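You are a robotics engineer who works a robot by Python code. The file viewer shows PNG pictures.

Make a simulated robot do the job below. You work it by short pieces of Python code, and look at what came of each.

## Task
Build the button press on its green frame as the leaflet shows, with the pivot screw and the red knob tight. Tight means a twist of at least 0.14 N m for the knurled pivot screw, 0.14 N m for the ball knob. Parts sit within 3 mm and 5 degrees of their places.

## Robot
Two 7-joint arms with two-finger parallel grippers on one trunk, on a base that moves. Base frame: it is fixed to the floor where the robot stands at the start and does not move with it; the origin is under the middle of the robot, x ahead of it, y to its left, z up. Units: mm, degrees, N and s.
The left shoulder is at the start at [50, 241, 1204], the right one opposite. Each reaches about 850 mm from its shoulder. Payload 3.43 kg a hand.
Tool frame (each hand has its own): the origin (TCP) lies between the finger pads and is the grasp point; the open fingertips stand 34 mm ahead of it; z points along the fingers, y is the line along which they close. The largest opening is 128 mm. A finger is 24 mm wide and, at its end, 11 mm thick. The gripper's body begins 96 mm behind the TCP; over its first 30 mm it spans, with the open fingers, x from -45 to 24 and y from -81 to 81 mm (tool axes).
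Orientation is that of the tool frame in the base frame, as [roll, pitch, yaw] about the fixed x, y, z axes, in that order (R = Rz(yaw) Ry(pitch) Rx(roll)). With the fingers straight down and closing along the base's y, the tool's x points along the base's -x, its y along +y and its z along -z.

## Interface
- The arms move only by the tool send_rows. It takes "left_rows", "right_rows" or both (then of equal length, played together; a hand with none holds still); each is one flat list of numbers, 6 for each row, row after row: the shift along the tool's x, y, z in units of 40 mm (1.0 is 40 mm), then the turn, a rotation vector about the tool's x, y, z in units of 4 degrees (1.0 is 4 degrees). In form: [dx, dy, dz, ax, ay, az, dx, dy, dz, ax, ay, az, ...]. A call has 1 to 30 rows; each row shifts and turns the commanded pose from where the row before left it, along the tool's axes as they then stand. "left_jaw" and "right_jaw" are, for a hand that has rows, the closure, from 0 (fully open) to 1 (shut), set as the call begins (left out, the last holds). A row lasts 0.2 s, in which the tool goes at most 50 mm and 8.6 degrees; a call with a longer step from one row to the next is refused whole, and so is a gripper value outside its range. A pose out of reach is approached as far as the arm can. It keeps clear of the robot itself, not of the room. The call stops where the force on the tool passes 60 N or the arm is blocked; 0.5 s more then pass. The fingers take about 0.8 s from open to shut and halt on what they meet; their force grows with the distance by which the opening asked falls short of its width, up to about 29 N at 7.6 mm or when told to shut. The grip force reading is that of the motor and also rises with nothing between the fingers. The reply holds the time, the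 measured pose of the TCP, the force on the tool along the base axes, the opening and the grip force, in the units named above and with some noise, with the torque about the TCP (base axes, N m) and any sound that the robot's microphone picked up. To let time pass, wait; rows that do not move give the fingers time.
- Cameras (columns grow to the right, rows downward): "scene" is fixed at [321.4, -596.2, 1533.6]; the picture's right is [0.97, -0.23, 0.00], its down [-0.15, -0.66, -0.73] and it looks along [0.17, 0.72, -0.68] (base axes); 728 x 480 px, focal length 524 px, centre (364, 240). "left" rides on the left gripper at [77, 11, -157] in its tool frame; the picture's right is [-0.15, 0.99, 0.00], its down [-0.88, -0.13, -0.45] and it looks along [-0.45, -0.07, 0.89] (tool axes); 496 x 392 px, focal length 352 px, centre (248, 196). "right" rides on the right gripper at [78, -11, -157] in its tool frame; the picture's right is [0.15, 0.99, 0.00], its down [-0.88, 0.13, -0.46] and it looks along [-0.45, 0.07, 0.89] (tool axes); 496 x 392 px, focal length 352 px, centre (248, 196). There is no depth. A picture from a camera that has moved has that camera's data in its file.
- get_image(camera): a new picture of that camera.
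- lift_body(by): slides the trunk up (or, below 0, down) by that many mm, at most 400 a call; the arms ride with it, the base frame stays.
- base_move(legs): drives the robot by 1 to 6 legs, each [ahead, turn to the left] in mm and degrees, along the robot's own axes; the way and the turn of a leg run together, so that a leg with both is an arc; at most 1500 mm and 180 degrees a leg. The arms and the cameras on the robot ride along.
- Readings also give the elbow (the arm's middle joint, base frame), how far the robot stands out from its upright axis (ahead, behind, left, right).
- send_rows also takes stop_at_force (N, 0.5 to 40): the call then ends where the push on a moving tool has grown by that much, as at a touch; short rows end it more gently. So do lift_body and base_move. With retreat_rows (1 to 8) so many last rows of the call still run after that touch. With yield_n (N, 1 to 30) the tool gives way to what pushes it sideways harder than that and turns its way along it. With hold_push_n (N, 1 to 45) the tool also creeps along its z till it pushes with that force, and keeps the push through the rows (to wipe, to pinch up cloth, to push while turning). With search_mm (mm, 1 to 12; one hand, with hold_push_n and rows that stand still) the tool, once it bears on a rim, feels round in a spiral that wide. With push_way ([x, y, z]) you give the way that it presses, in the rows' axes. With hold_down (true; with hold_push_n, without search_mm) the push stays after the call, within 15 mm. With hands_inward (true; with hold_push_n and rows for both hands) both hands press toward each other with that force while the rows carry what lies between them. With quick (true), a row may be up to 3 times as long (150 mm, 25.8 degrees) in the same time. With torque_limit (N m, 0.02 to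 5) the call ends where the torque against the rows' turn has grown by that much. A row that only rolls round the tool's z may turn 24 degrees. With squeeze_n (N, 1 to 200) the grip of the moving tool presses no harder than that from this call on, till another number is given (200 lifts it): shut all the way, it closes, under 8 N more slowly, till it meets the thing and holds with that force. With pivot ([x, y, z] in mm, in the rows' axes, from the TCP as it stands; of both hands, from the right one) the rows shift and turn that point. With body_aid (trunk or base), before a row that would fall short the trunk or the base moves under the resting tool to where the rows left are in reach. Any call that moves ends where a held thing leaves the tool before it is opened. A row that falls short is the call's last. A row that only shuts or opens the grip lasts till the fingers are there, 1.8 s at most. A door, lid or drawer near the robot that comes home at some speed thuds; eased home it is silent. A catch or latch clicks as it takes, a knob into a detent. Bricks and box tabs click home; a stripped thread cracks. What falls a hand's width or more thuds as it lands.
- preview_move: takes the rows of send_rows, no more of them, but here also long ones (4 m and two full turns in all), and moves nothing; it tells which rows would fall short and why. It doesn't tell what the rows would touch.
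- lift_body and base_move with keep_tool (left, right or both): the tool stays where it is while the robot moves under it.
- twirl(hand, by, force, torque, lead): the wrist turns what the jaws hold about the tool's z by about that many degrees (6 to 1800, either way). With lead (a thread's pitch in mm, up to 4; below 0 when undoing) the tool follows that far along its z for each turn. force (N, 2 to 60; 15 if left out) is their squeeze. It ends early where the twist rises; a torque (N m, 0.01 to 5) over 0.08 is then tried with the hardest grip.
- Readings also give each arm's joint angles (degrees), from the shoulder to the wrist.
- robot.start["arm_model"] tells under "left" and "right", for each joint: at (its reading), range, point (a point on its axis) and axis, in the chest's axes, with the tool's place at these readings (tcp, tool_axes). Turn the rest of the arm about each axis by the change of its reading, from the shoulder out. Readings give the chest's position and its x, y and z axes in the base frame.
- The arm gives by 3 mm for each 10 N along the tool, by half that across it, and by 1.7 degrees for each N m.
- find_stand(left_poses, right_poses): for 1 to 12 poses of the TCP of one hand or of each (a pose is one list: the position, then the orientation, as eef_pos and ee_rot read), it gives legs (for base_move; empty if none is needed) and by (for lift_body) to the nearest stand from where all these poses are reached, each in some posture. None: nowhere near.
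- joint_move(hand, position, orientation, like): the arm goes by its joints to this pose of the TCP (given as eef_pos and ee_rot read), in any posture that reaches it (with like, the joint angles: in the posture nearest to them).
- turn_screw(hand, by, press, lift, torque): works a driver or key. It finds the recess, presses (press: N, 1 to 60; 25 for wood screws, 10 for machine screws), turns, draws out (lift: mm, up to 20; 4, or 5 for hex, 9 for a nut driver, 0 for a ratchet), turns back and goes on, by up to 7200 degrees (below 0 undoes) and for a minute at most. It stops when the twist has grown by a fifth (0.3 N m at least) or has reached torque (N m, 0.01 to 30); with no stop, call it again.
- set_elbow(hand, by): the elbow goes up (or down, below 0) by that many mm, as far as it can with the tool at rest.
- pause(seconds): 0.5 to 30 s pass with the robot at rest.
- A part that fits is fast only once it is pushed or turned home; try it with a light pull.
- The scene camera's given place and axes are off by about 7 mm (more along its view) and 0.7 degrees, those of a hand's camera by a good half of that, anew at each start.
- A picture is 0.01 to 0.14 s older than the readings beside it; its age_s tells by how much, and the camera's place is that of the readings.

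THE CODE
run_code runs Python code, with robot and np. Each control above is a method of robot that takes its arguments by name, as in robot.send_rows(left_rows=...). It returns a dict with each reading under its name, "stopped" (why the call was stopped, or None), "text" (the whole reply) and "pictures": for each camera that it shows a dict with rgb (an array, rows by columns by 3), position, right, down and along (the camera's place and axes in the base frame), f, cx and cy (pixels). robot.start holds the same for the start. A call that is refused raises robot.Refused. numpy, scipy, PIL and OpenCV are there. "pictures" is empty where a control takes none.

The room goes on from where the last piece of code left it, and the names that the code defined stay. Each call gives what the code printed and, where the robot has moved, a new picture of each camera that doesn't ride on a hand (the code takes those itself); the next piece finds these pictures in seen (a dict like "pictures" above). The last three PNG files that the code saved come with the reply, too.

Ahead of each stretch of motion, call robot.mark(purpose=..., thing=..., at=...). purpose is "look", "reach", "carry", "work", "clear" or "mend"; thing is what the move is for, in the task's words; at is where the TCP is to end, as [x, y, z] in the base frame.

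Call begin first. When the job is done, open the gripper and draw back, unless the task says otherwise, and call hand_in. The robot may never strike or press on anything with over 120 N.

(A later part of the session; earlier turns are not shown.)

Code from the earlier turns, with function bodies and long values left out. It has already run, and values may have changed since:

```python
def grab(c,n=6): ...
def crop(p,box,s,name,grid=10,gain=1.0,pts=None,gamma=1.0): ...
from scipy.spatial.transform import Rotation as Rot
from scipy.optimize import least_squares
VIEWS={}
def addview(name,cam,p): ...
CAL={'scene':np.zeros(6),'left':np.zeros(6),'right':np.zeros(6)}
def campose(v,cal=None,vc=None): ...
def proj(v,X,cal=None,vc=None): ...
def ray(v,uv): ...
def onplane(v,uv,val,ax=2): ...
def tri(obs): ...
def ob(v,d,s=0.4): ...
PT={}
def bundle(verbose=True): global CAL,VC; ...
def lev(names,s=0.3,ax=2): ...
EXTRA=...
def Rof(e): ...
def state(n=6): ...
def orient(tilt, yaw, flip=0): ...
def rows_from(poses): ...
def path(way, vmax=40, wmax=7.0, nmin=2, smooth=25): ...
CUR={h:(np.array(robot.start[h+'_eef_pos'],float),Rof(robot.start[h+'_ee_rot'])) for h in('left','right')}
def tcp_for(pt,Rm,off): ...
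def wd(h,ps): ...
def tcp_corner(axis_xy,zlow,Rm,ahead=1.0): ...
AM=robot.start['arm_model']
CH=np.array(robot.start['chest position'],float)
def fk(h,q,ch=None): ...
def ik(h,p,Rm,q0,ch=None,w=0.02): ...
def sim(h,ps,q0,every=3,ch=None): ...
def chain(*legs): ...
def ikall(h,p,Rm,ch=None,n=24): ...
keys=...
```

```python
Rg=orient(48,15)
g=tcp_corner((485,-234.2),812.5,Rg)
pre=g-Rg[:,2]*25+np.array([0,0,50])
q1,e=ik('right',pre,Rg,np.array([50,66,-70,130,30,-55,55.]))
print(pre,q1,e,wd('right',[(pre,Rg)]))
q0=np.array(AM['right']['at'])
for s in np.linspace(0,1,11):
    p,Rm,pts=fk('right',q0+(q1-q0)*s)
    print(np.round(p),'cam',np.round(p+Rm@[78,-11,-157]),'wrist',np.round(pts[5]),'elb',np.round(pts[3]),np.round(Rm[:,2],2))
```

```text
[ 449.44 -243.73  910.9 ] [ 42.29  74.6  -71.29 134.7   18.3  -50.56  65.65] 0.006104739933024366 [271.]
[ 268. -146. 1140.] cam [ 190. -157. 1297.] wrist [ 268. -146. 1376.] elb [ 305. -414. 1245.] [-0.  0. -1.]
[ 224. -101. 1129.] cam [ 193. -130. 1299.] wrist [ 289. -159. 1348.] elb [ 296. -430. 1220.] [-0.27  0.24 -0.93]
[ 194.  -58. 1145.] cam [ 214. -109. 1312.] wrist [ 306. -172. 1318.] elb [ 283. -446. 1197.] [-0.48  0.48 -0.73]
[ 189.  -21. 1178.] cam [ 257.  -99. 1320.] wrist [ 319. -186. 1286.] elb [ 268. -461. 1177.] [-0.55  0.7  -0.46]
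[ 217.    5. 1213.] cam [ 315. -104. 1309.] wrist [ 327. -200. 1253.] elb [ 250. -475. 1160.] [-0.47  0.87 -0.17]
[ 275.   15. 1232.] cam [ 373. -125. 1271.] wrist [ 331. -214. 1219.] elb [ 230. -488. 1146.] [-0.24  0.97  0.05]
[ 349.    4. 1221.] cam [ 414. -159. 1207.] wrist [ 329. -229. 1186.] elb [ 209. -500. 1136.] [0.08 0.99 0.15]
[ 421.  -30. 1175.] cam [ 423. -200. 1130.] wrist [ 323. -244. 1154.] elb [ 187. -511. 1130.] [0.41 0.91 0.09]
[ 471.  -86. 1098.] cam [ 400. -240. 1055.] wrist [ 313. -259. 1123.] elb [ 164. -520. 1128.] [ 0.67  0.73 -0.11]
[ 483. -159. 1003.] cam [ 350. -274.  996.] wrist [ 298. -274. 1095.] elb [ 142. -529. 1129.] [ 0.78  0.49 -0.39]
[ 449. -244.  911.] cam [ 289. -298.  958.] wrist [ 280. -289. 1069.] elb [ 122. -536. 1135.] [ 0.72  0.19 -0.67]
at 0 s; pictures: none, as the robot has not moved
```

```python
LAST={}
def upd(r,show=True):
    global LAST
    LAST=r
    for h in('left','right'):
        CUR[h]=(np.array(r[h+'_eef_pos'],float),Rof(r[h+'_ee_rot']))
    if show:
        print('t',r['time_s'],'stopped',r['stopped'])
        for h in('left','right'):
            print(h,r[h+'_eef_pos'],r[h+'_ee_rot'],'F',r[h+'_wrist_force'],'T',r[h+'_ft_torque'],'gap',r[h+'_finger_gap'],r[h+'_grip_force'],'q',r[h+'_joint angles'])
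        print([l for l in r['text'].split('\n') if not l.startswith(('left_','right_','time_s','trunk','stands','chest axes'))])
    return r
def jaw(gap): return float(np.clip(1-gap/128,0,1))
def go(h,way,gap=None,vmax=40,wmax=7,smooth=25,hold=0,nmin=2,show=True,**kw):
    ps=path([CUR[h]]+way,vmax,wmax,nmin,smooth)
    a={h+'_rows':rows_from(ps)+[0.]*6*hold}
    if gap is not None: a[h+'_jaw']=jaw(gap)
    r=upd(robot.send_rows(**a,**kw),show)
    print('err',CUR[h][0]-way[-1][0],np.degrees(Rot.from_matrix(CUR[h][1]@way[-1][1].T).as_rotvec()))
    return r
def prev(h,ps): 
    print(robot.preview_move(**{h+'_rows':rows_from(ps)})['text'][:330])
def shot(name,cam,n=8):
    p=grab(cam,n); addview(name,cam,p); VIEWS[name]['tool']={h:(CUR[h][0].copy(),CUR[h][1].copy()) for h in CUR}; return p
Rg=orient(48,38)
g=tcp_corner((485,-234.2),812.5,Rg); pre=g-Rg[:,2]*30+np.array([0,0,25]); gp=tcp_corner((595.4,46.8),822,Rg)
way=[(np.array([385,-205,1020.]),orient(20,19)),(pre,Rg)]
a=path([CUR['right']]+way,smooth=50)
b=path([(pre,Rg),(g,Rg),(g+[0,0,25],Rg),(gp-Rg[:,2]*30,Rg),(gp,Rg),(gp-[0,0,20],Rg)])
t=robot.preview_move(right_rows=rows_from(chain(a,b)))['text'];print(t)
if 'every row' in t:
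    robot.mark(purpose='reach',thing='lower die',at=list(map(float,g)))
    go('right',way,gap=52,smooth=50)
    p=shot('R1','right'); crop(p,(0,0,496,392),3,'a.png',grid=20,pts=[proj('R1',v) for v in PT.values()])
```

```text
every row is in reach
t 2.9 stopped None
left [360.6, 93.1, 1162.8] [-179.9, 0.0, 180.0] F [-0.3, 0.3, 0.0] T [-0.01, 0.04, 0.02] gap 128.0 0.1 q [117.2, 30.2, -84.3, 107.0, 118.7, -100.8, 80.7]
right [452.4, -259.0, 890.3] [179.9, 48.0, -142.0] F [-0.1, -0.8, -0.2] T [0.03, 0.02, 0.01] gap 51.8 0.1 q [59.2, 81.7, -89.7, 121.8, -124.7, 19.8, -162.7]
["right joints allow a turn about the tool's z of: [340.0, -10.0]", 'robot x, y, heading: [1.1, -1.8, -0.1]', 'chest position: [-0.7, -0.9, 1205.1]']
err [-0.66  0.15  1.06] [0.05 0.04 0.07]
at 3 s; pictures: scene, a.png
```

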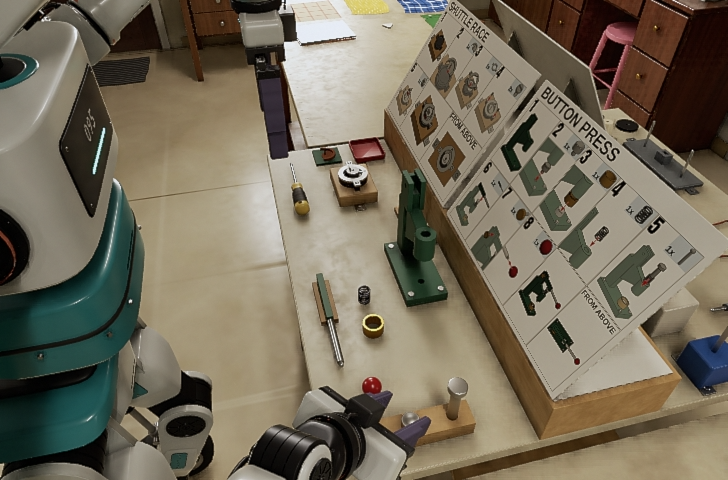

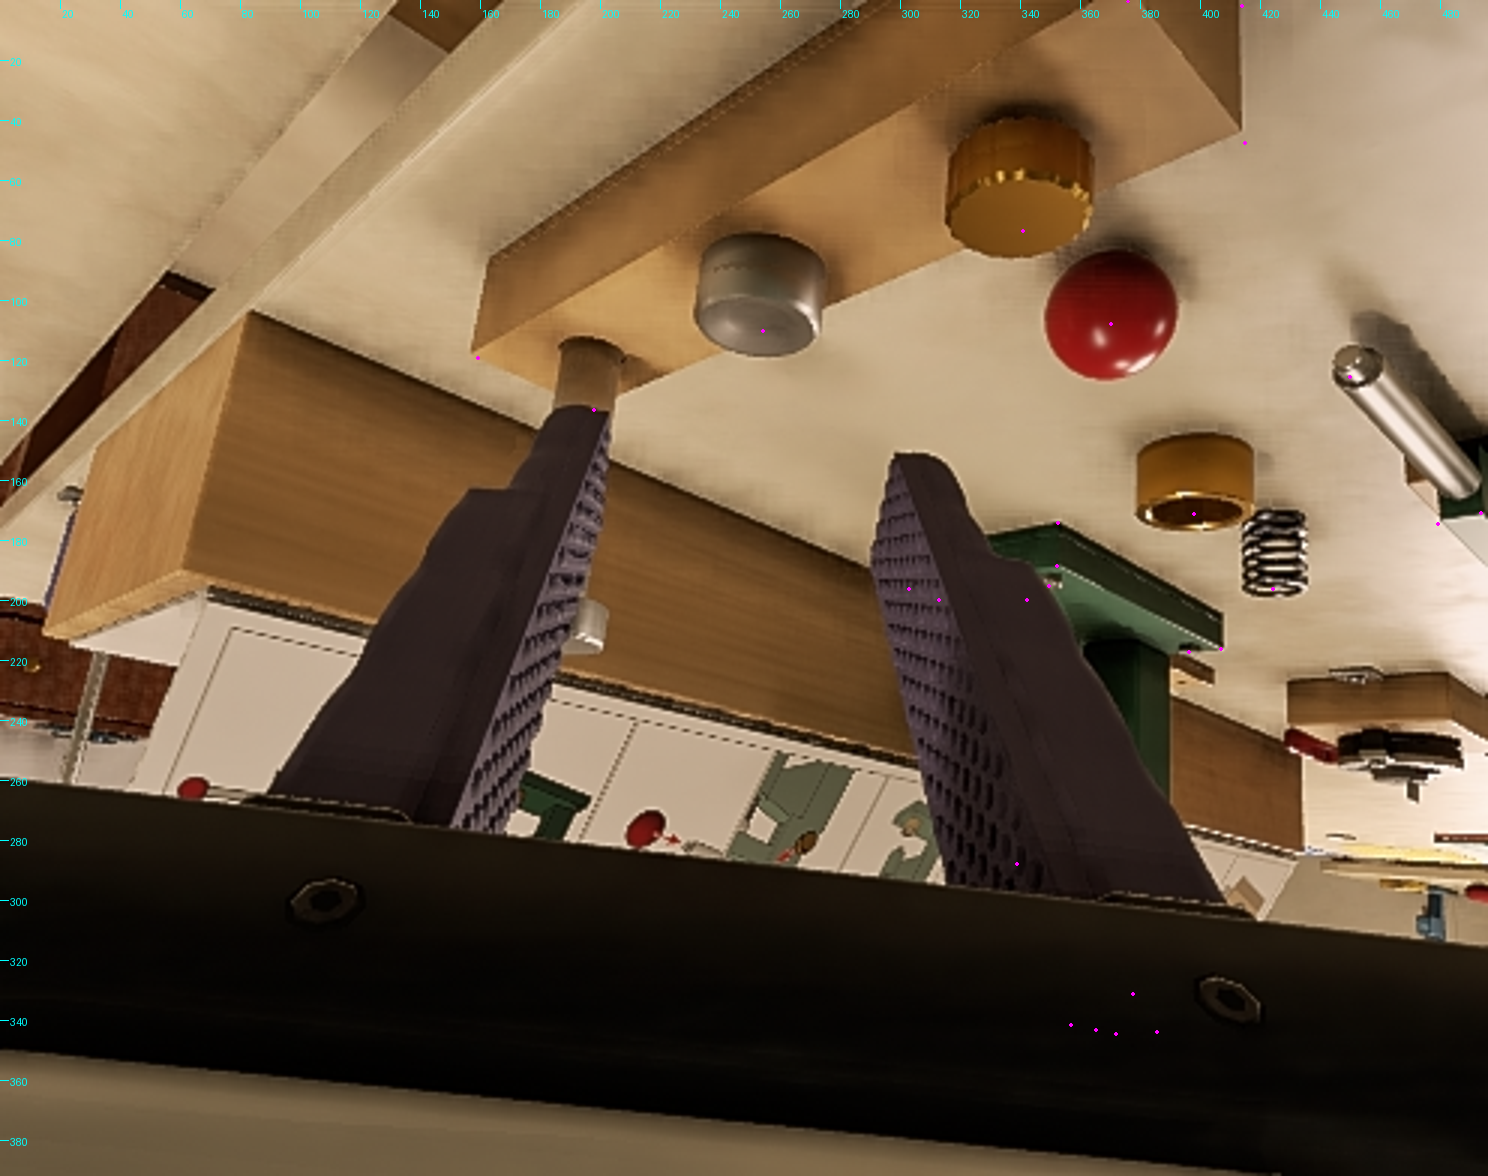

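```python
p=VIEWS['R1']['p']
crop(p,(150,70,290,170),10,'a.png')
crop(p,(300,0,420,135),10,'b.png')
crop(p,(320,105,496,225),9,'c.png',gamma=0.8)
```

```text
at 3 s; pictures: a.png, b.png, c.png
```

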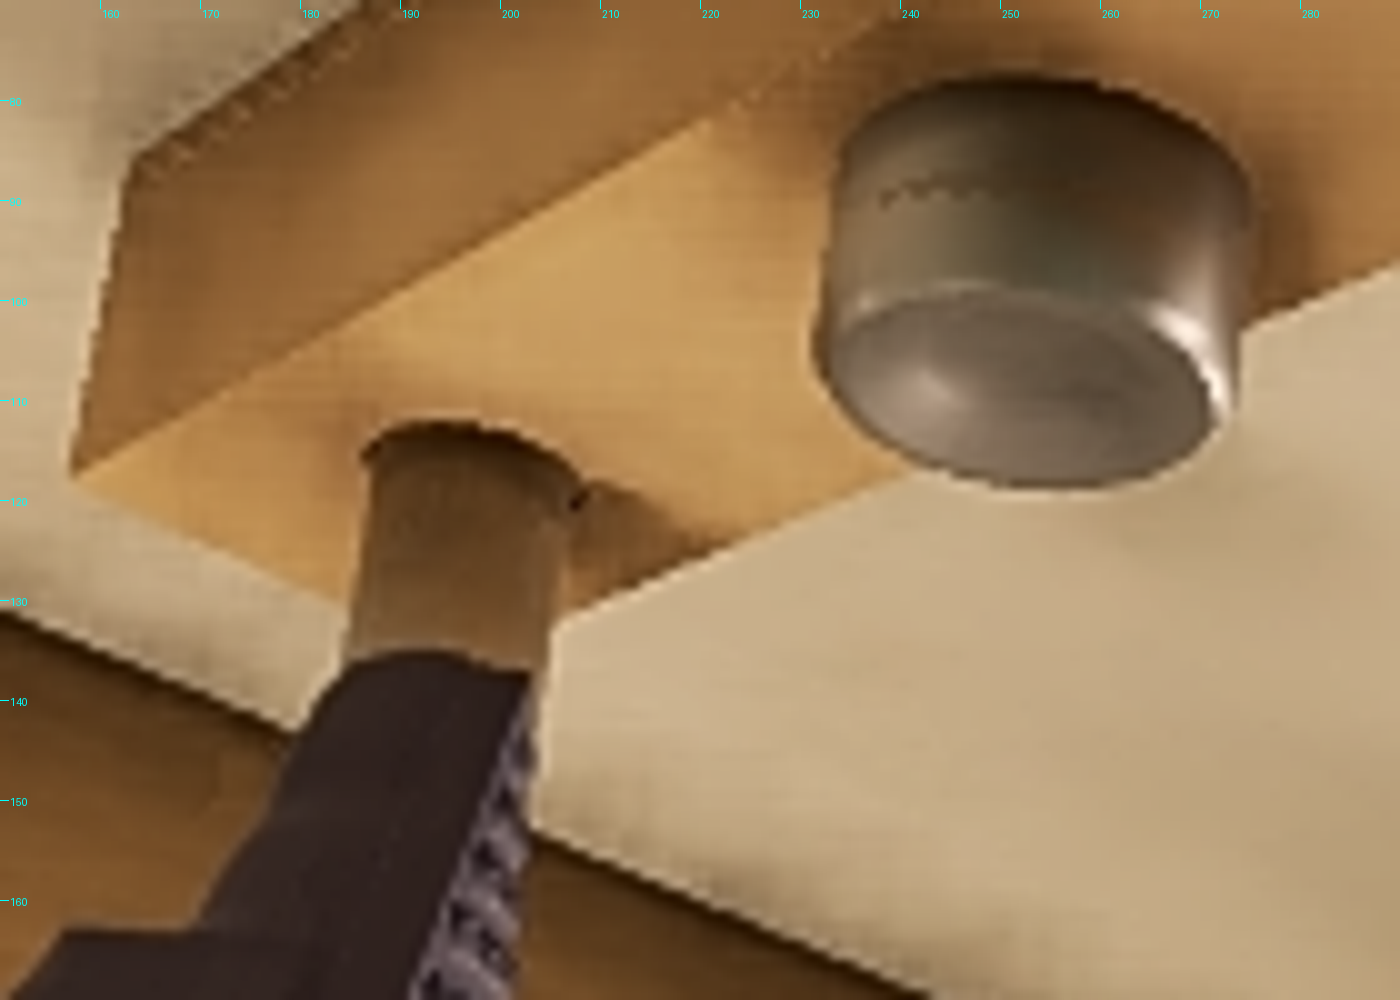

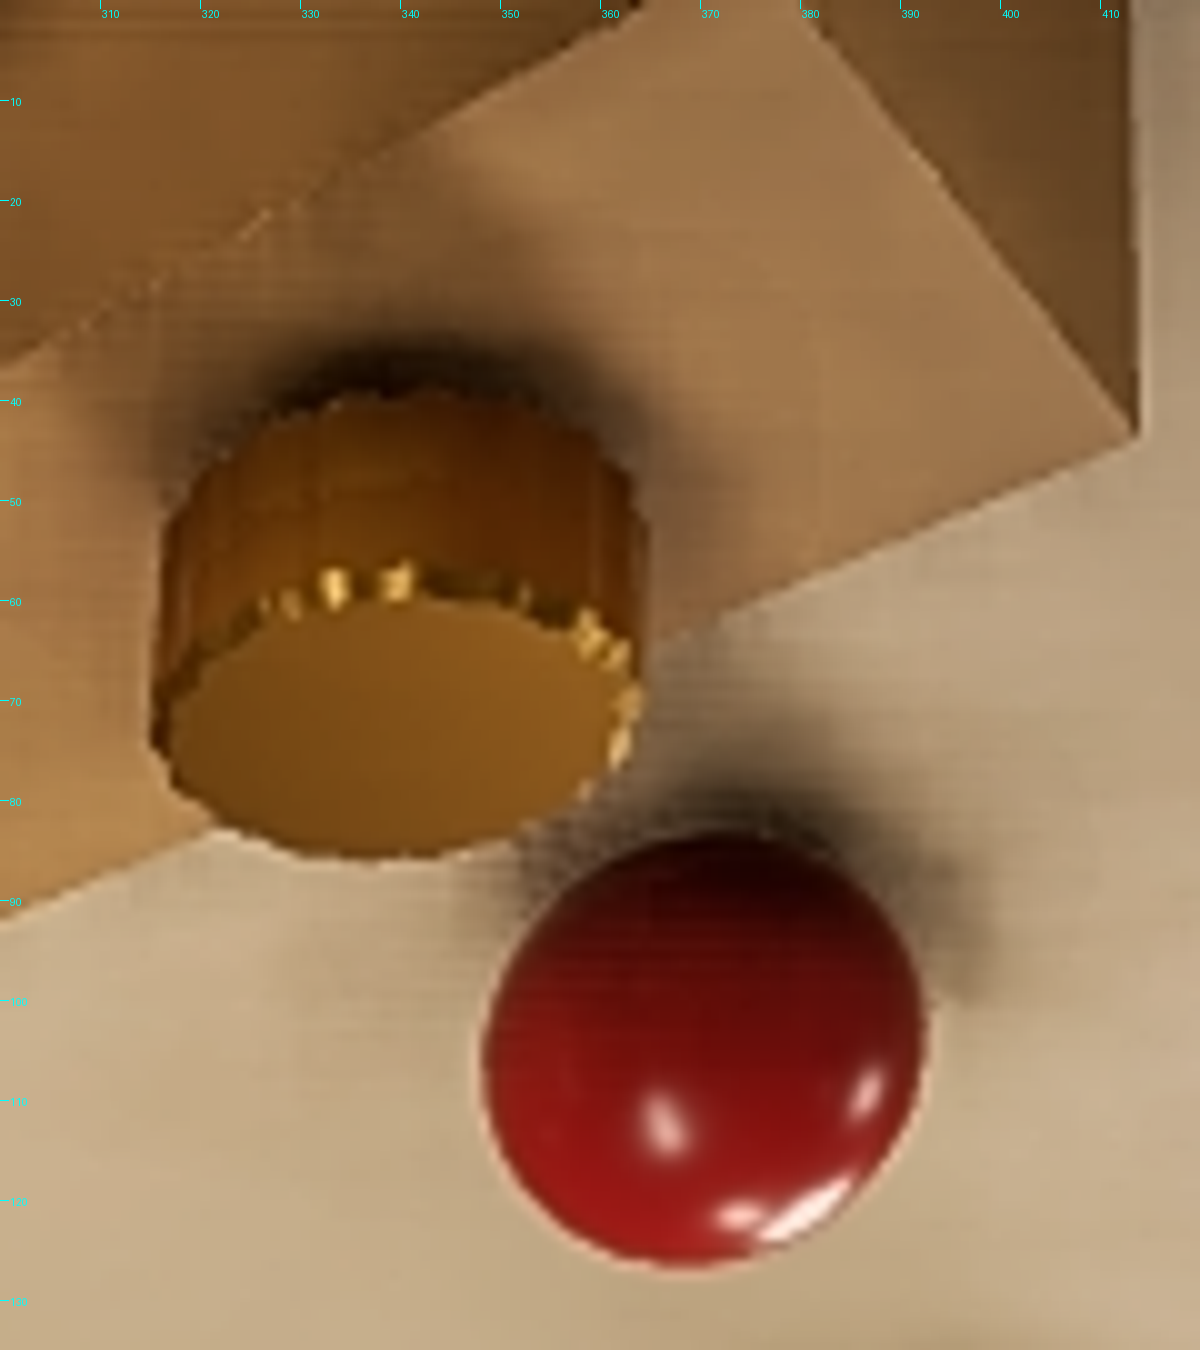

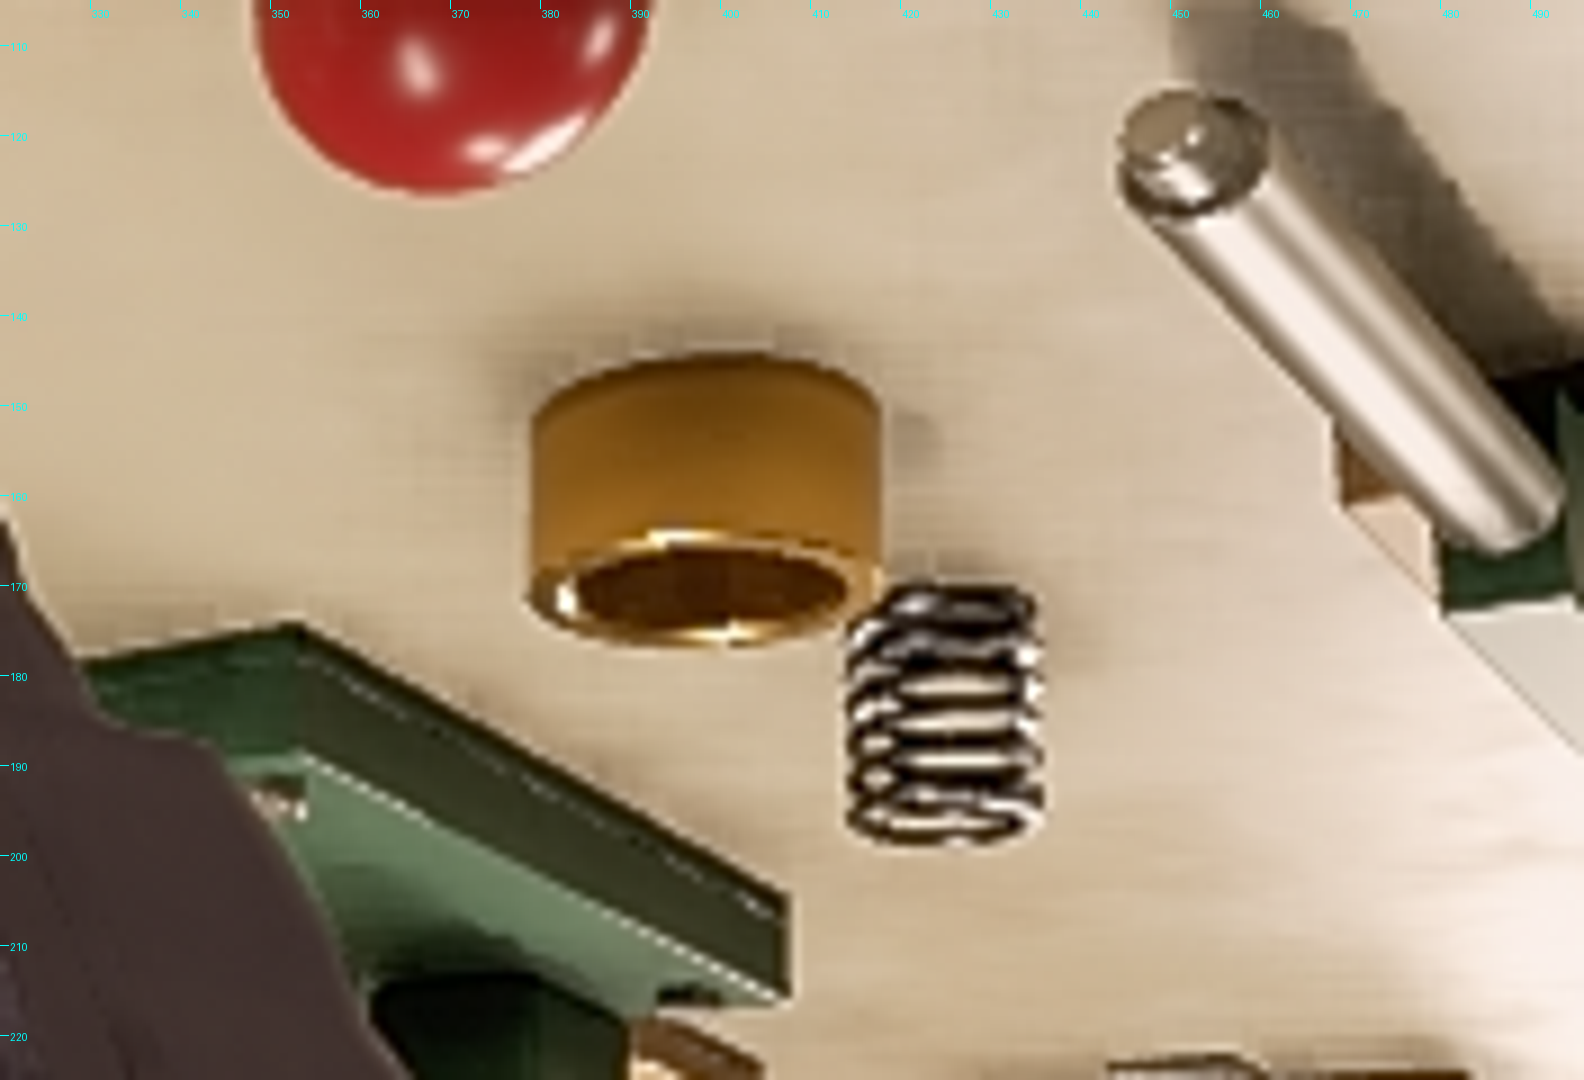

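```python
ob('R1',dict(rk3=(157.2,117.6),rk1=(413.8,43.8),die=(252.3,109.0),screw=(338.8,73.0),ball=(370.3,105.0),ring=(398.5,170.6),nf=(352.8,188.2),nfb=(352.8,174),nb=(407.8,216),lf2=(480.3,172.8),lf1=(495.5,171)),0.5)
ob('R1',dict(spring=(424.7,195.7)),1)
for h,v in(('left','L0'),('right','R0')): VIEWS[v]['tool']={k:(np.array(robot.start[k+'_eef_pos'],float),Rof(robot.start[k+'_ee_rot'])) for k in('left','right')}
def cam_in_tool(v):
    h=VIEWS[v]['cam'];t,Rm=VIEWS[v]['tool'][h]
    return Rm.T@VIEWS[v]['R'],Rm.T@(VIEWS[v]['t']-t)
for v in('L0','R0','R1'): print(v,cam_in_tool(v)[1],Rot.from_matrix(cam_in_tool(v)[0]).as_euler('xyz',degrees=True))
MOUNT={'right':(cam_in_tool('R1')[0],np.array([77.6,-11.3,-157.3])),'left':(cam_in_tool('L0')[0],np.array([77.4,11.4,-157.4]))}
def tray(h,uv,cal=None):
    Rm,t=MOUNT[h];c=(cal or CAL)[h]
    R2=Rm@Rot.from_rotvec(np.radians(c[3:])).as_matrix();t2=t+Rm@c[:3]
    return t2,R2@np.array([(uv[0]-248)/352.1,(uv[1]-196)/352.1,1])
def tplane(h,uv,val,ax=2,cal=None):
    t,d=tray(h,uv,cal);return t+d*(val-t[ax])/d[ax]
FT={'right':[(133.3,127.8),(134,167),(363.3,160.3),(353,195.5)],'left':[(134.3,170.3),(145.2,204.7),(363.5,138.8),(363.5,175)]}
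for h in FT:
    for z in (34,31): print(h,z,[tplane(h,u,z) for u in FT[h]])
bundle()
for h in FT:
    for z in (34,31): print(h,z,[tplane(h,u,z) for u in FT[h]])
```

```text
L0 [  77.6    11.72 -158.62] [-27.03   0.06  98.44]
R0 [  77.25  -11.16 -156.99] [-27.17  -0.06  81.64]
R1 [  76.57  -12.16 -157.09] [-27.21  -0.13  81.67]
right 34 [array([ 12.84, -67.38,  34.  ]), array([-11.06, -67.06,  34.  ]), array([12.65, 65.68, 34.  ]), array([-10.63,  66.16,  34.  ])]
right 31 [array([ 13.85, -66.5 ,  31.  ]), array([ -9.67, -66.19,  31.  ]), array([13.66, 64.49, 31.  ]), array([-9.26, 64.96, 31.  ])]
left 34 [array([ 10.85, -65.71,  34.  ]), array([-12.12, -65.72,  34.  ]), array([10.52, 66.25, 34.  ]), array([-11.7 ,  66.27,  34.  ])]
left 31 [array([ 11.94, -64.49,  31.  ]), array([-10.66, -64.51,  31.  ]), array([11.62, 65.38, 31.  ]), array([-10.26,  65.4 ,  31.  ])]
cost 30.925083830439718 {'scene': array([ 6.64, -1.4 , -1.28,  0.29,  0.39,  0.51]), 'left': array([-2.04, -3.06,  1.93,  0.14, -0.  , -0.04]), 'right': array([ 0.83, -0.  , -0.74,  0.08, -0.34,  0.02])}
ball [ 448.73 -150.99  792.69] sd [1.38 1.92 2.21] err S0:0.2 L0:0.2 R0:0.2 R1:0.3
bff [624.69  15.74 803.65] sd [1.47 2.15 2.35] err S0:0.2 L0:0.2
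bnb [566.07 150.33 803.65] sd [1.39 2.38 2.35] err S0:0.3 L0:0.3 R0:0.6
bnf [566.35  15.93 803.68] sd [1.33 2.04 2.34] err S0:0.2 L0:0.2 R0:0.3
boss [595.57  44.91 921.03] sd [1.28 2.05 1.94] err S0:0.4 L0:0.4
c1 [579.24 105.02 989.62] sd [1.47 2.14 1.76] err S0:0.1 L0:0.0
c1b [579.34 144.88 989.66] sd [1.51 2.26 1.77] err S0:0.6 L0:0.3
c2 [588.87 104.87 989.67] sd [1.53 2.15 1.77] err S0:0.6 L0:0.5
c3 [601.16 104.42 989.6 ] sd [1.53 2.16 1.77] err S0:0.3 L0:0.3
die [ 485.02 -236.41  823.22] sd [1.36 2.03 2.09] err S0:0.3 L0:0.0 R0:0.4 R1:0.2
ff [635.31   5.57 799.56] sd [1.52 2.18 2.3 ] err S0:0.2 L0:0.2
hole [595.6   44.9  799.59] sd [1.28 2.06 2.29] err S0:0.2 L0:0.1 R0:0.1
lb1 [403.26 104.86 806.2 ] sd [1.57 2.18 2.68] err S0:0.0 L0:0.0
lb2 [415.51 104.62 807.34] sd [1.56 2.19 2.69] err S0:0.3 L0:0.2
lf1 [403.12  -5.07 807.15] sd [1.44 1.98 2.22] err S0:0.1 L0:1.0 R0:1.4 R1:0.2
lf2 [415.08  -5.34 807.16] sd [1.4  1.91 2.21] err S0:0.4 L0:0.1 R0:0.4 R1:0.1
ltip [ 408.87 -102.46  799.26] sd [1.76 2.07 3.08] err S0:0.4 L0:0.4 R0:0.5
nb [555.74 164.63 799.57] sd [1.33 2.49 2.3 ] err S0:0.2 L0:0.1 R1:0.1
nf [555.83   4.57 799.58] sd [1.27 2.1  2.28] err S0:0.2 L0:0.7 R0:1.7 R1:0.1
nfb [556.76   5.35 780.05] sd [1.31 2.07 2.34] err S0:0.2 L0:0.1 R0:0.4 R1:0.3
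piv [579.79 122.04 972.74] sd [1.51 2.18 1.96] err S0:0.5 L0:0.4
ring [481.68 -30.75 800.85] sd [1.27 1.91 2.22] err S0:0.2 L0:0.0 R0:0.1 R1:0.1
rk1 [ 389.46 -215.97  808.52] sd [1.52 2.   2.13] err S0:0.4 L0:0.4 R0:0.9 R1:0.1
rk1b [ 389.42 -215.71  780.03] sd [1.63 2.09 2.36] err L0:0.3 R0:0.3
rk2 [ 389.8  -256.13  808.54] sd [1.6  2.09 2.15] err S0:0.1 L0:0.3 R0:0.4
rk2b [ 389.31 -256.29  780.03] sd [1.66 2.12 2.36] err S0:0.1 R0:0.1
rk3 [ 581.1  -256.13  808.63] sd [1.63 2.14 2.14] err S0:0.5 R0:0.3 R1:0.1
rk4 [ 581.09 -216.07  808.59] sd [1.56 2.14 2.15] err S0:0.2 R0:0.3
screw [ 419.62 -236.26  824.01] sd [1.45 2.02 2.08] err S0:0.2 L0:0.2 R0:0.3 R1:0.1
spring [483.3   41.26 808.65] sd [1.48 2.25 2.47] err S0:0.1 L0:0.1 R0:0.2 R1:0.1
right 34 [array([ 13.53, -67.45,  34.  ]), array([-10.29, -67.16,  34.  ]), array([13.32, 64.97, 34.  ]), array([-9.82, 65.41, 34.  ])]
right 31 [array([ 14.54, -66.56,  31.  ]), array([ -8.91, -66.28,  31.  ]), array([14.33, 63.79, 31.  ]), array([-8.45, 64.22, 31.  ])]
left 34 [array([ 11.19, -66.74,  34.  ]), array([-11.62, -66.76,  34.  ]), array([10.86, 64.33, 34.  ]), array([-11.21,  64.34,  34.  ])]
left 31 [array([ 12.28, -65.52,  31.  ]), array([-10.17, -65.54,  31.  ]), array([11.95, 63.46, 31.  ]), array([-9.77, 63.47, 31.  ])]
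at 3 s; pictures: none, as the robot has not moved
```

```python
for i in range(3):
    r=robot.pause(seconds=0.5)
    p=robot.get_image(camera='right')['pictures']['right'];pl=robot.get_image(camera='left')['pictures']['left']
    t=np.array(r['right_eef_pos']);Rm=Rof(r['right_ee_rot'])
    print(r['right_eef_pos'],r['right_ee_rot'],p['position'],p['along']*100,(p['position']-t)@Rm,r['left_eef_pos'],pl['position'],r['right_wrist_force'],r['chest position'])
print(pre,VIEWS['R1']['t'])
print(r['text'])
```

```text
[452.5, -259.1, 890.0] [179.9, 47.9, -142.2] [ 327.7 -372.1  938.4] [ 71.98  64.38 -25.97] [  76.63  -12.52 -157.03] [360.6, 93.0, 1162.8] [ 283.   105.  1321.4] [0.2, -0.9, 0.2] [-0.7, -0.9, 1205.1]
[452.5, -259.0, 890.0] [179.8, 47.9, -142.2] [ 327.7 -371.9  938.4] [ 71.97  64.38 -25.99] [  76.59  -12.17 -157.  ] [360.6, 93.0, 1162.8] [ 283.   105.  1321.4] [0.2, -0.1, 0.2] [-0.7, -0.9, 1205.1]
[452.5, -259.0, 890.1] [180.0, 48.0, -142.2] [ 327.7 -371.9  938.4] [ 71.98  64.38 -25.98] [  76.39  -12.72 -157.03] [360.6, 93.0, 1162.8] [ 283.   105.  1321.4] [0.4, -0.5, -0.5] [-0.7, -0.9, 1205.1]
[ 453.06 -259.15  889.24] [ 327.7 -372.2  938.5]
time_s: 4.4
left_eef_pos: [360.6, 93.0, 1162.8]
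left_ee_rot: [-180.0, 0.0, 180.0]
left_wrist_force: [-0.6, -0.5, -0.8]
left_mean force: [0.29, 0.31, -0.05]
left_ft_torque: [-0.02, 0.04, 0.01]
left_finger_gap: 128.0
left_grip_force: 0.0
left_joint angles: [117.2, 30.2, -84.3, 107.0, 118.7, -100.8, 80.7]
left_elbow: [298.3, 381.5, 1332.8]
right_eef_pos: [452.5, -259.0, 890.1]
right_ee_rot: [180.0, 48.0, -142.2]
right_wrist_force: [0.4, -0.5, -0.5]
right_mean force: [0.11, -0.21, 0.17]
right_ft_torque: [0.04, 0.03, 0.01]
right_finger_gap: 51.8
right_grip_force: 0.1
right_joint angles: [59.1, 81.6, -89.7, 121.8, -124.8, 19.9, -162.4]
right_elbow: [105.4, -543.5, 1169.3]
trunk travel left (down, up): [-375.0, 26.0]
robot x, y, heading: [1.1, -1.8, -0.1]
stands out: [501.0, 280.0, 438.0, 607.0]
chest position: [-0.7, -0.9, 1205.1]
chest axes: [[1.0, 0.0, 0.0], [0.0, 1.0, 0.0], [0.0, 0.0, 1.0]]
at 4 s; pictures: scene
```

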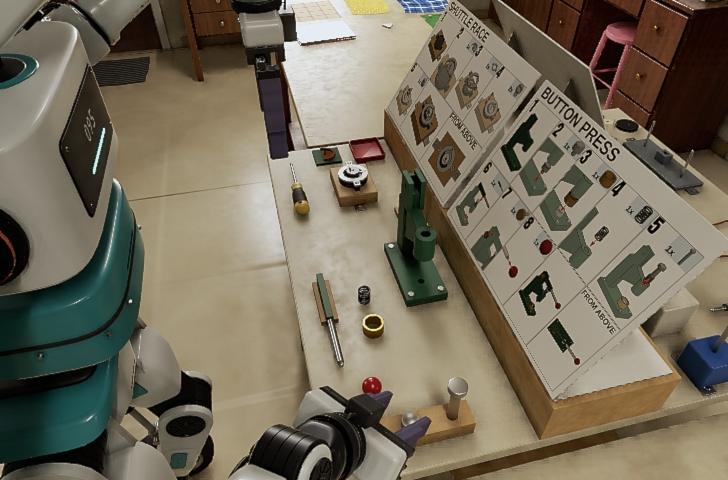

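```python
MOUNT={'right':(Rot.from_euler('xyz',[-27.19,-0.09,81.65],degrees=True).as_matrix(),np.array([77.5,-11.3,-157.1])),
       'left':(cam_in_tool('L0')[0],np.array([77.4,11.4,-157.5]))}
def tool_from_pic(h,p):
    Rm=np.array([p['right'],p['down'],p['along']]).T;u,_,vt=np.linalg.svd(Rm);Rm=u@vt
    Rt=Rm@MOUNT[h][0].T
    return np.array(p['position'])-Rt@MOUNT[h][1],Rt
def sync():
    for h in CUR: CUR[h]=tool_from_pic(h,robot.get_image(camera=h)['pictures'][h])
def tproj(h,X,cal=None):
    Rm,t=MOUNT[h];c=(cal or CAL)[h]
    R2=Rm@Rot.from_rotvec(np.radians(c[3:])).as_matrix();t2=t+Rm@c[:3]
    q=(np.array(X,float)-t2)@R2
    return np.stack([248+352.1*q[...,0]/q[...,2],196+352.1*q[...,1]/q[...,2]],-1)
def fing(pt,cal):
    r=[]
    for h in FT:
        X=np.array([[11.6,-65.05,33],[-11.6,-65.05,33],[11.6,65.05,33],[-11.6,65.05,33]])
        r.append((tproj(h,X,cal)-np.array(FT[h])).ravel()/1.0)
    return np.concatenate(r)
EXTRA.append(fing)
bundle(False);print(CAL,fing(PT,CAL))
for n in('die','rk1','hole','nfb','boss','ring','spring','screw','ball','piv'):print(n,PT[n])
sync();print(CUR['right'][0],CUR['left'][0])
# sizes
def width(v,uv1,uv2,X):
    t,d1=ray(v,uv1);_,d2=ray(v,uv2);return 2*np.linalg.norm(X-t)*np.sin(np.arccos(d1@d2)/2)
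print('die',width('R1',(231.3,104),(273.7,108),PT['die']),'screw',width('R1',(315,72),(364.2,72),PT['screw']),'ring',width('R1',(378.8,171),(418,170),PT['ring']),width('R1',(384,171),(413.8,170.3),PT['ring']),
 'spring',width('R1',(413.8,187),(435.8,187),PT['spring']),'ball',width('R1',(348.2,107),(392.8,103),PT['ball']),'ram',width('R1',(185.3,126),(206,128),np.array([551,-236,815])))
```

```text
{'scene': array([ 7.4 , -2.37,  2.71,  0.32,  0.38,  0.45]), 'left': array([-1.02, -3.56,  2.7 ,  0.01,  0.03, -0.1 ]), 'right': array([ 1.2 ,  1.67,  1.97,  0.05, -0.26, -0.01])} [ 0.62  0.3   0.05 -0.21 -0.07  0.01 -0.99  0.48 -0.22 -0.61  0.08  0.24  0.3  -1.02  0.19  1.14]
die [ 486.09 -234.27  824.57]
rk1 [ 390.95 -213.98  809.86]
hole [596.05  46.1  801.  ]
nfb [557.36   6.64 781.56]
boss [596.01  46.12 921.86]
ring [482.59 -29.44 802.27]
spring [484.1   42.28 810.04]
screw [ 421.   -234.17  825.3 ]
ball [ 449.9  -149.21  794.13]
piv [580.19 123.15 973.23]
[ 453.67 -259.31  890.75] [ 360.4    93.33 1163.92]
die 27.757009115605452 screw 24.78674707407708 ring 37.34056660524615 28.366649738243396 spring 22.88825429360322 ball 31.850954623366643 ram 16.27995463107121
at 4 s; pictures: none, as the robot has not moved
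```

```python
def upd(r,show=True):
    global LAST
    LAST=r; sync()
    if show:
        print('t',r['time_s'],'stopped',r['stopped'],'chest',r['chest position'],r['robot x, y, heading'])
        for h in('left','right'):
            print(h,CUR[h][0],r[h+'_eef_pos'],r[h+'_ee_rot'],'F',r.get(h+'_mean force',r[h+'_wrist_force']),'T',r[h+'_ft_torque'],'gap',r[h+'_finger_gap'],r[h+'_grip_force'],'q',np.round(r[h+'_joint angles']))
        x=[l for l in r['text'].split('\n') if not l.startswith(('left_','right_','time_s','trunk','stands','chest','robot x','at '))]
        if x: print(x)
    return r
g=tcp_corner(PT['die'][:2],812.4,Rg)
go('right',[(g+np.array([-4,-3,14]),Rg),(g,Rg)],vmax=18,smooth=10)
p=shot('R2','right'); crop(p,(130,40,496,300),4,'a.png',grid=20,pts=[proj('R2',v) for v in PT.values()])
```

```text
t 5.7 stopped None chest [-0.7, -0.9, 1205.1] [1.1, -1.8, -0.1]
left [ 360.42   93.33 1163.93] [360.7, 93.0, 1162.8] [-180.0, 0.0, 180.0] F [0.3, -0.1, -0.6] T [-0.01, -0.01, 0.01] gap 128.0 0.0 q [ 117.   30.  -84.  107.  119. -101.   81.]
right [ 472.82 -244.81  843.8 ] [471.3, -244.1, 843.0] [179.9, 48.0, -142.3] F [1.2, -0.1, 0.4] T [0.03, 0.0, 0.03] gap 51.8 0.1 q [  53.   74.  -88.  114. -136.   18. -155.]
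["right joints allow a turn about the tool's z of: [360.0, -50.0]"]
err [ 1.1   0.69 -0.26] [ 0.02  0.14 -0.02]
at 6 s; pictures: scene, a.png
```

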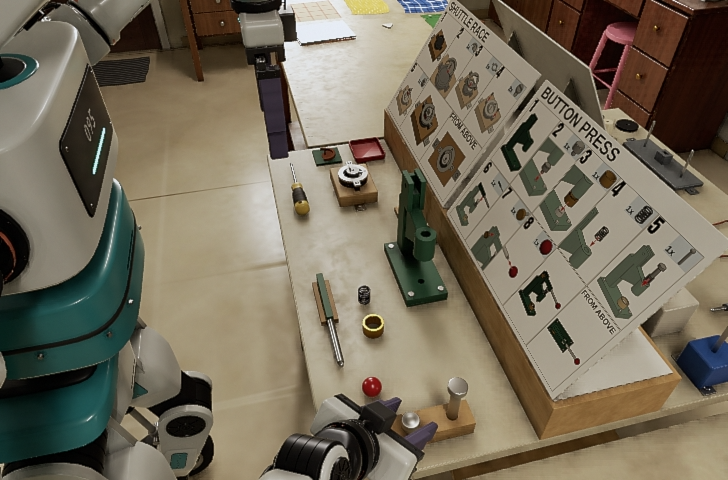

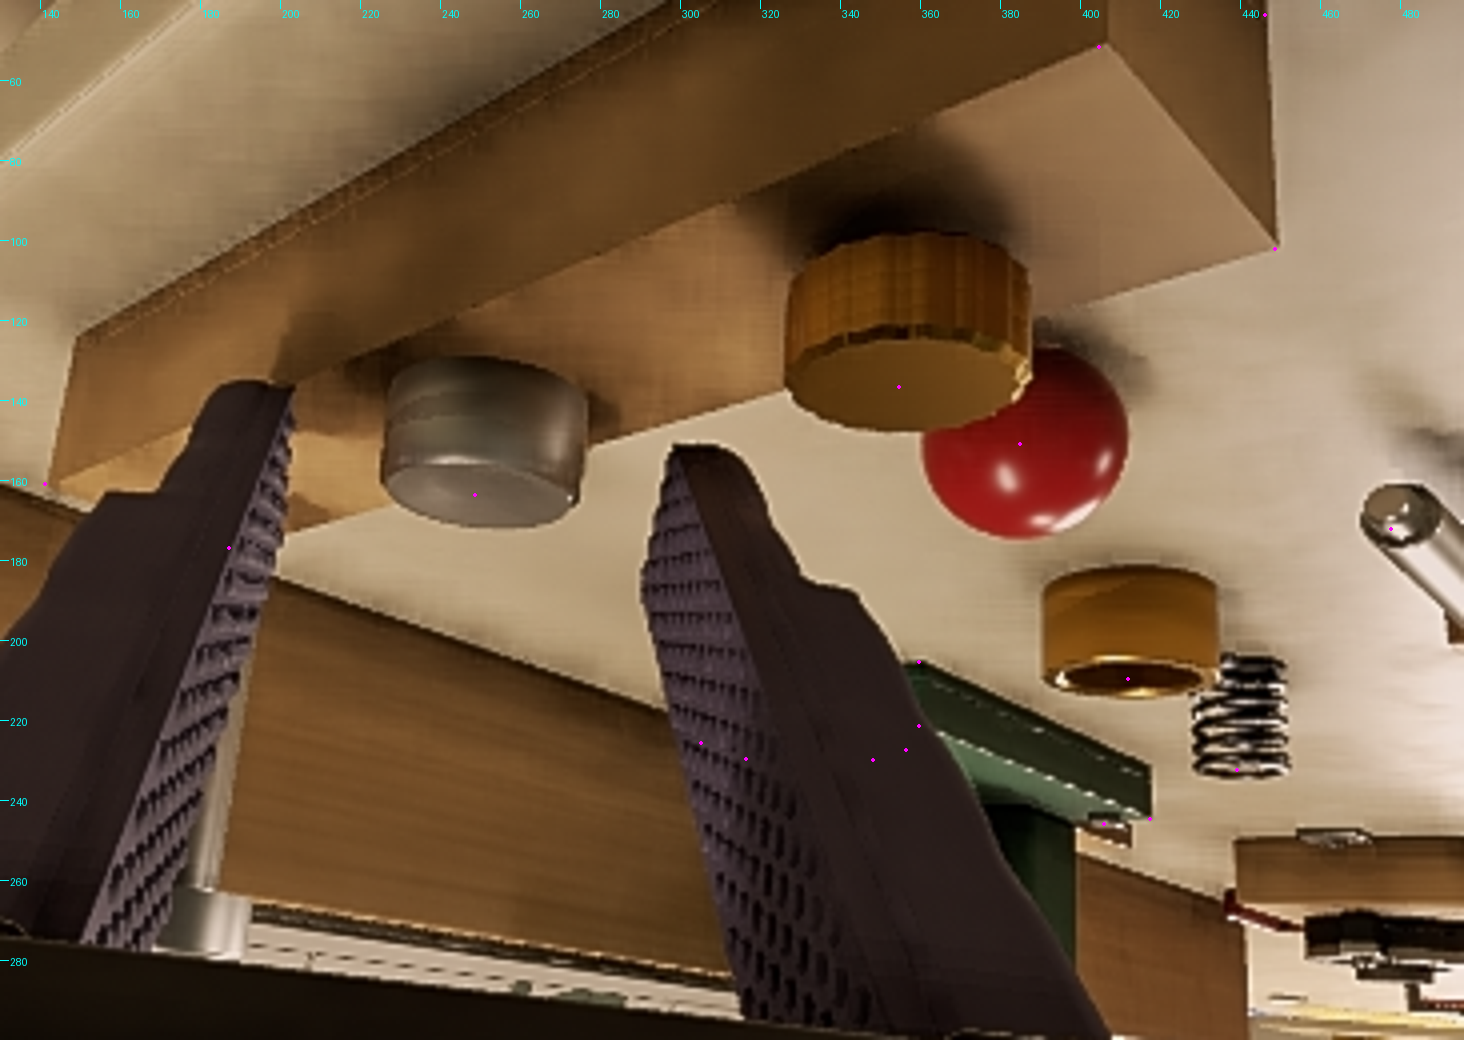

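```python
robot.mark(purpose='reach',thing='lower die',at=list(map(float,g)))
r=upd(robot.send_rows(right_rows=[0.]*6,right_jaw=1.0))
p=shot('R3','right'); crop(p,(180,90,330,210),8,'a.png')
if 22<r['right_finger_gap']<30:
    g0=CUR['right'][0].copy()
    fw=np.array([np.cos(np.radians(38)),np.sin(np.radians(38)),0])
    seat=tcp_corner(PT['hole'][:2],803.5,Rg,ahead=0)
    st=seat+np.array([0,0,26])-fw*32
    robot.mark(purpose='carry',thing='lower die',at=list(map(float,seat)))
    a=path([CUR['right'],(g0+[0,0,24],Rg)],vmax=12)
    b=path([(g0+[0,0,24],Rg),(g0+[0,8,36],Rg),(st+[-10,-40,14],Rg),(st,Rg)],vmax=36)
    r=upd(robot.send_rows(right_rows=rows_from(chain(a,b))))
    print(CUR['right'][0]-st)
    p=shot('R4','right'); crop(p,(0,0,496,392),3,'b.png',grid=20,pts=[proj('R4',v) for v in PT.values()])
```

```text
t 6.9 stopped None chest [-0.7, -0.9, 1205.1] [1.1, -1.8, -0.1]
left [ 360.4    93.33 1163.92] [360.6, 93.0, 1162.8] [-179.9, 0.0, 180.0] F [0.08, 0.0, 0.14] T [-0.03, 0.0, -0.01] gap 128.0 0.0 q [ 117.   30.  -84.  107.  119. -101.   81.]
right [ 471.47 -244.74  843.8 ] [471.3, -244.1, 843.2] [-179.6, 48.2, -141.8] F [0.14, 0.03, 0.03] T [0.01, 0.02, 0.03] gap 26.5 29.5 q [  52.   74.  -88.  114. -137.   18. -154.]
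["right joints allow a turn about the tool's z of: [360.0, -50.0]"]
t 10.1 stopped None chest [-0.3, -0.3, 1205.4] [1.1, -1.8, -0.1]
left [ 360.43   93.26 1163.93] [360.7, 93.0, 1162.8] [-180.0, 0.0, 180.0] F [-0.5, -0.7, 0.1] T [0.0, -0.01, 0.01] gap 128.0 0.0 q [ 117.   30.  -84.  107.  118. -101.   81.]
right [558.17  14.96 861.16] [556.7, 15.6, 859.9] [179.9, 47.8, -141.9] F [-0.3, 1.1, 0.2] T [0.0, 0.0, 0.0] gap 26.5 28.6 q [  58.   27.  -84.   96. -150.   46. -135.]
["right joints allow a turn about the tool's z of: [360.0, -90.0]"]
[ 0.93 -0.82 -0.01]
at 10 s; pictures: scene, a.png, b.png
```

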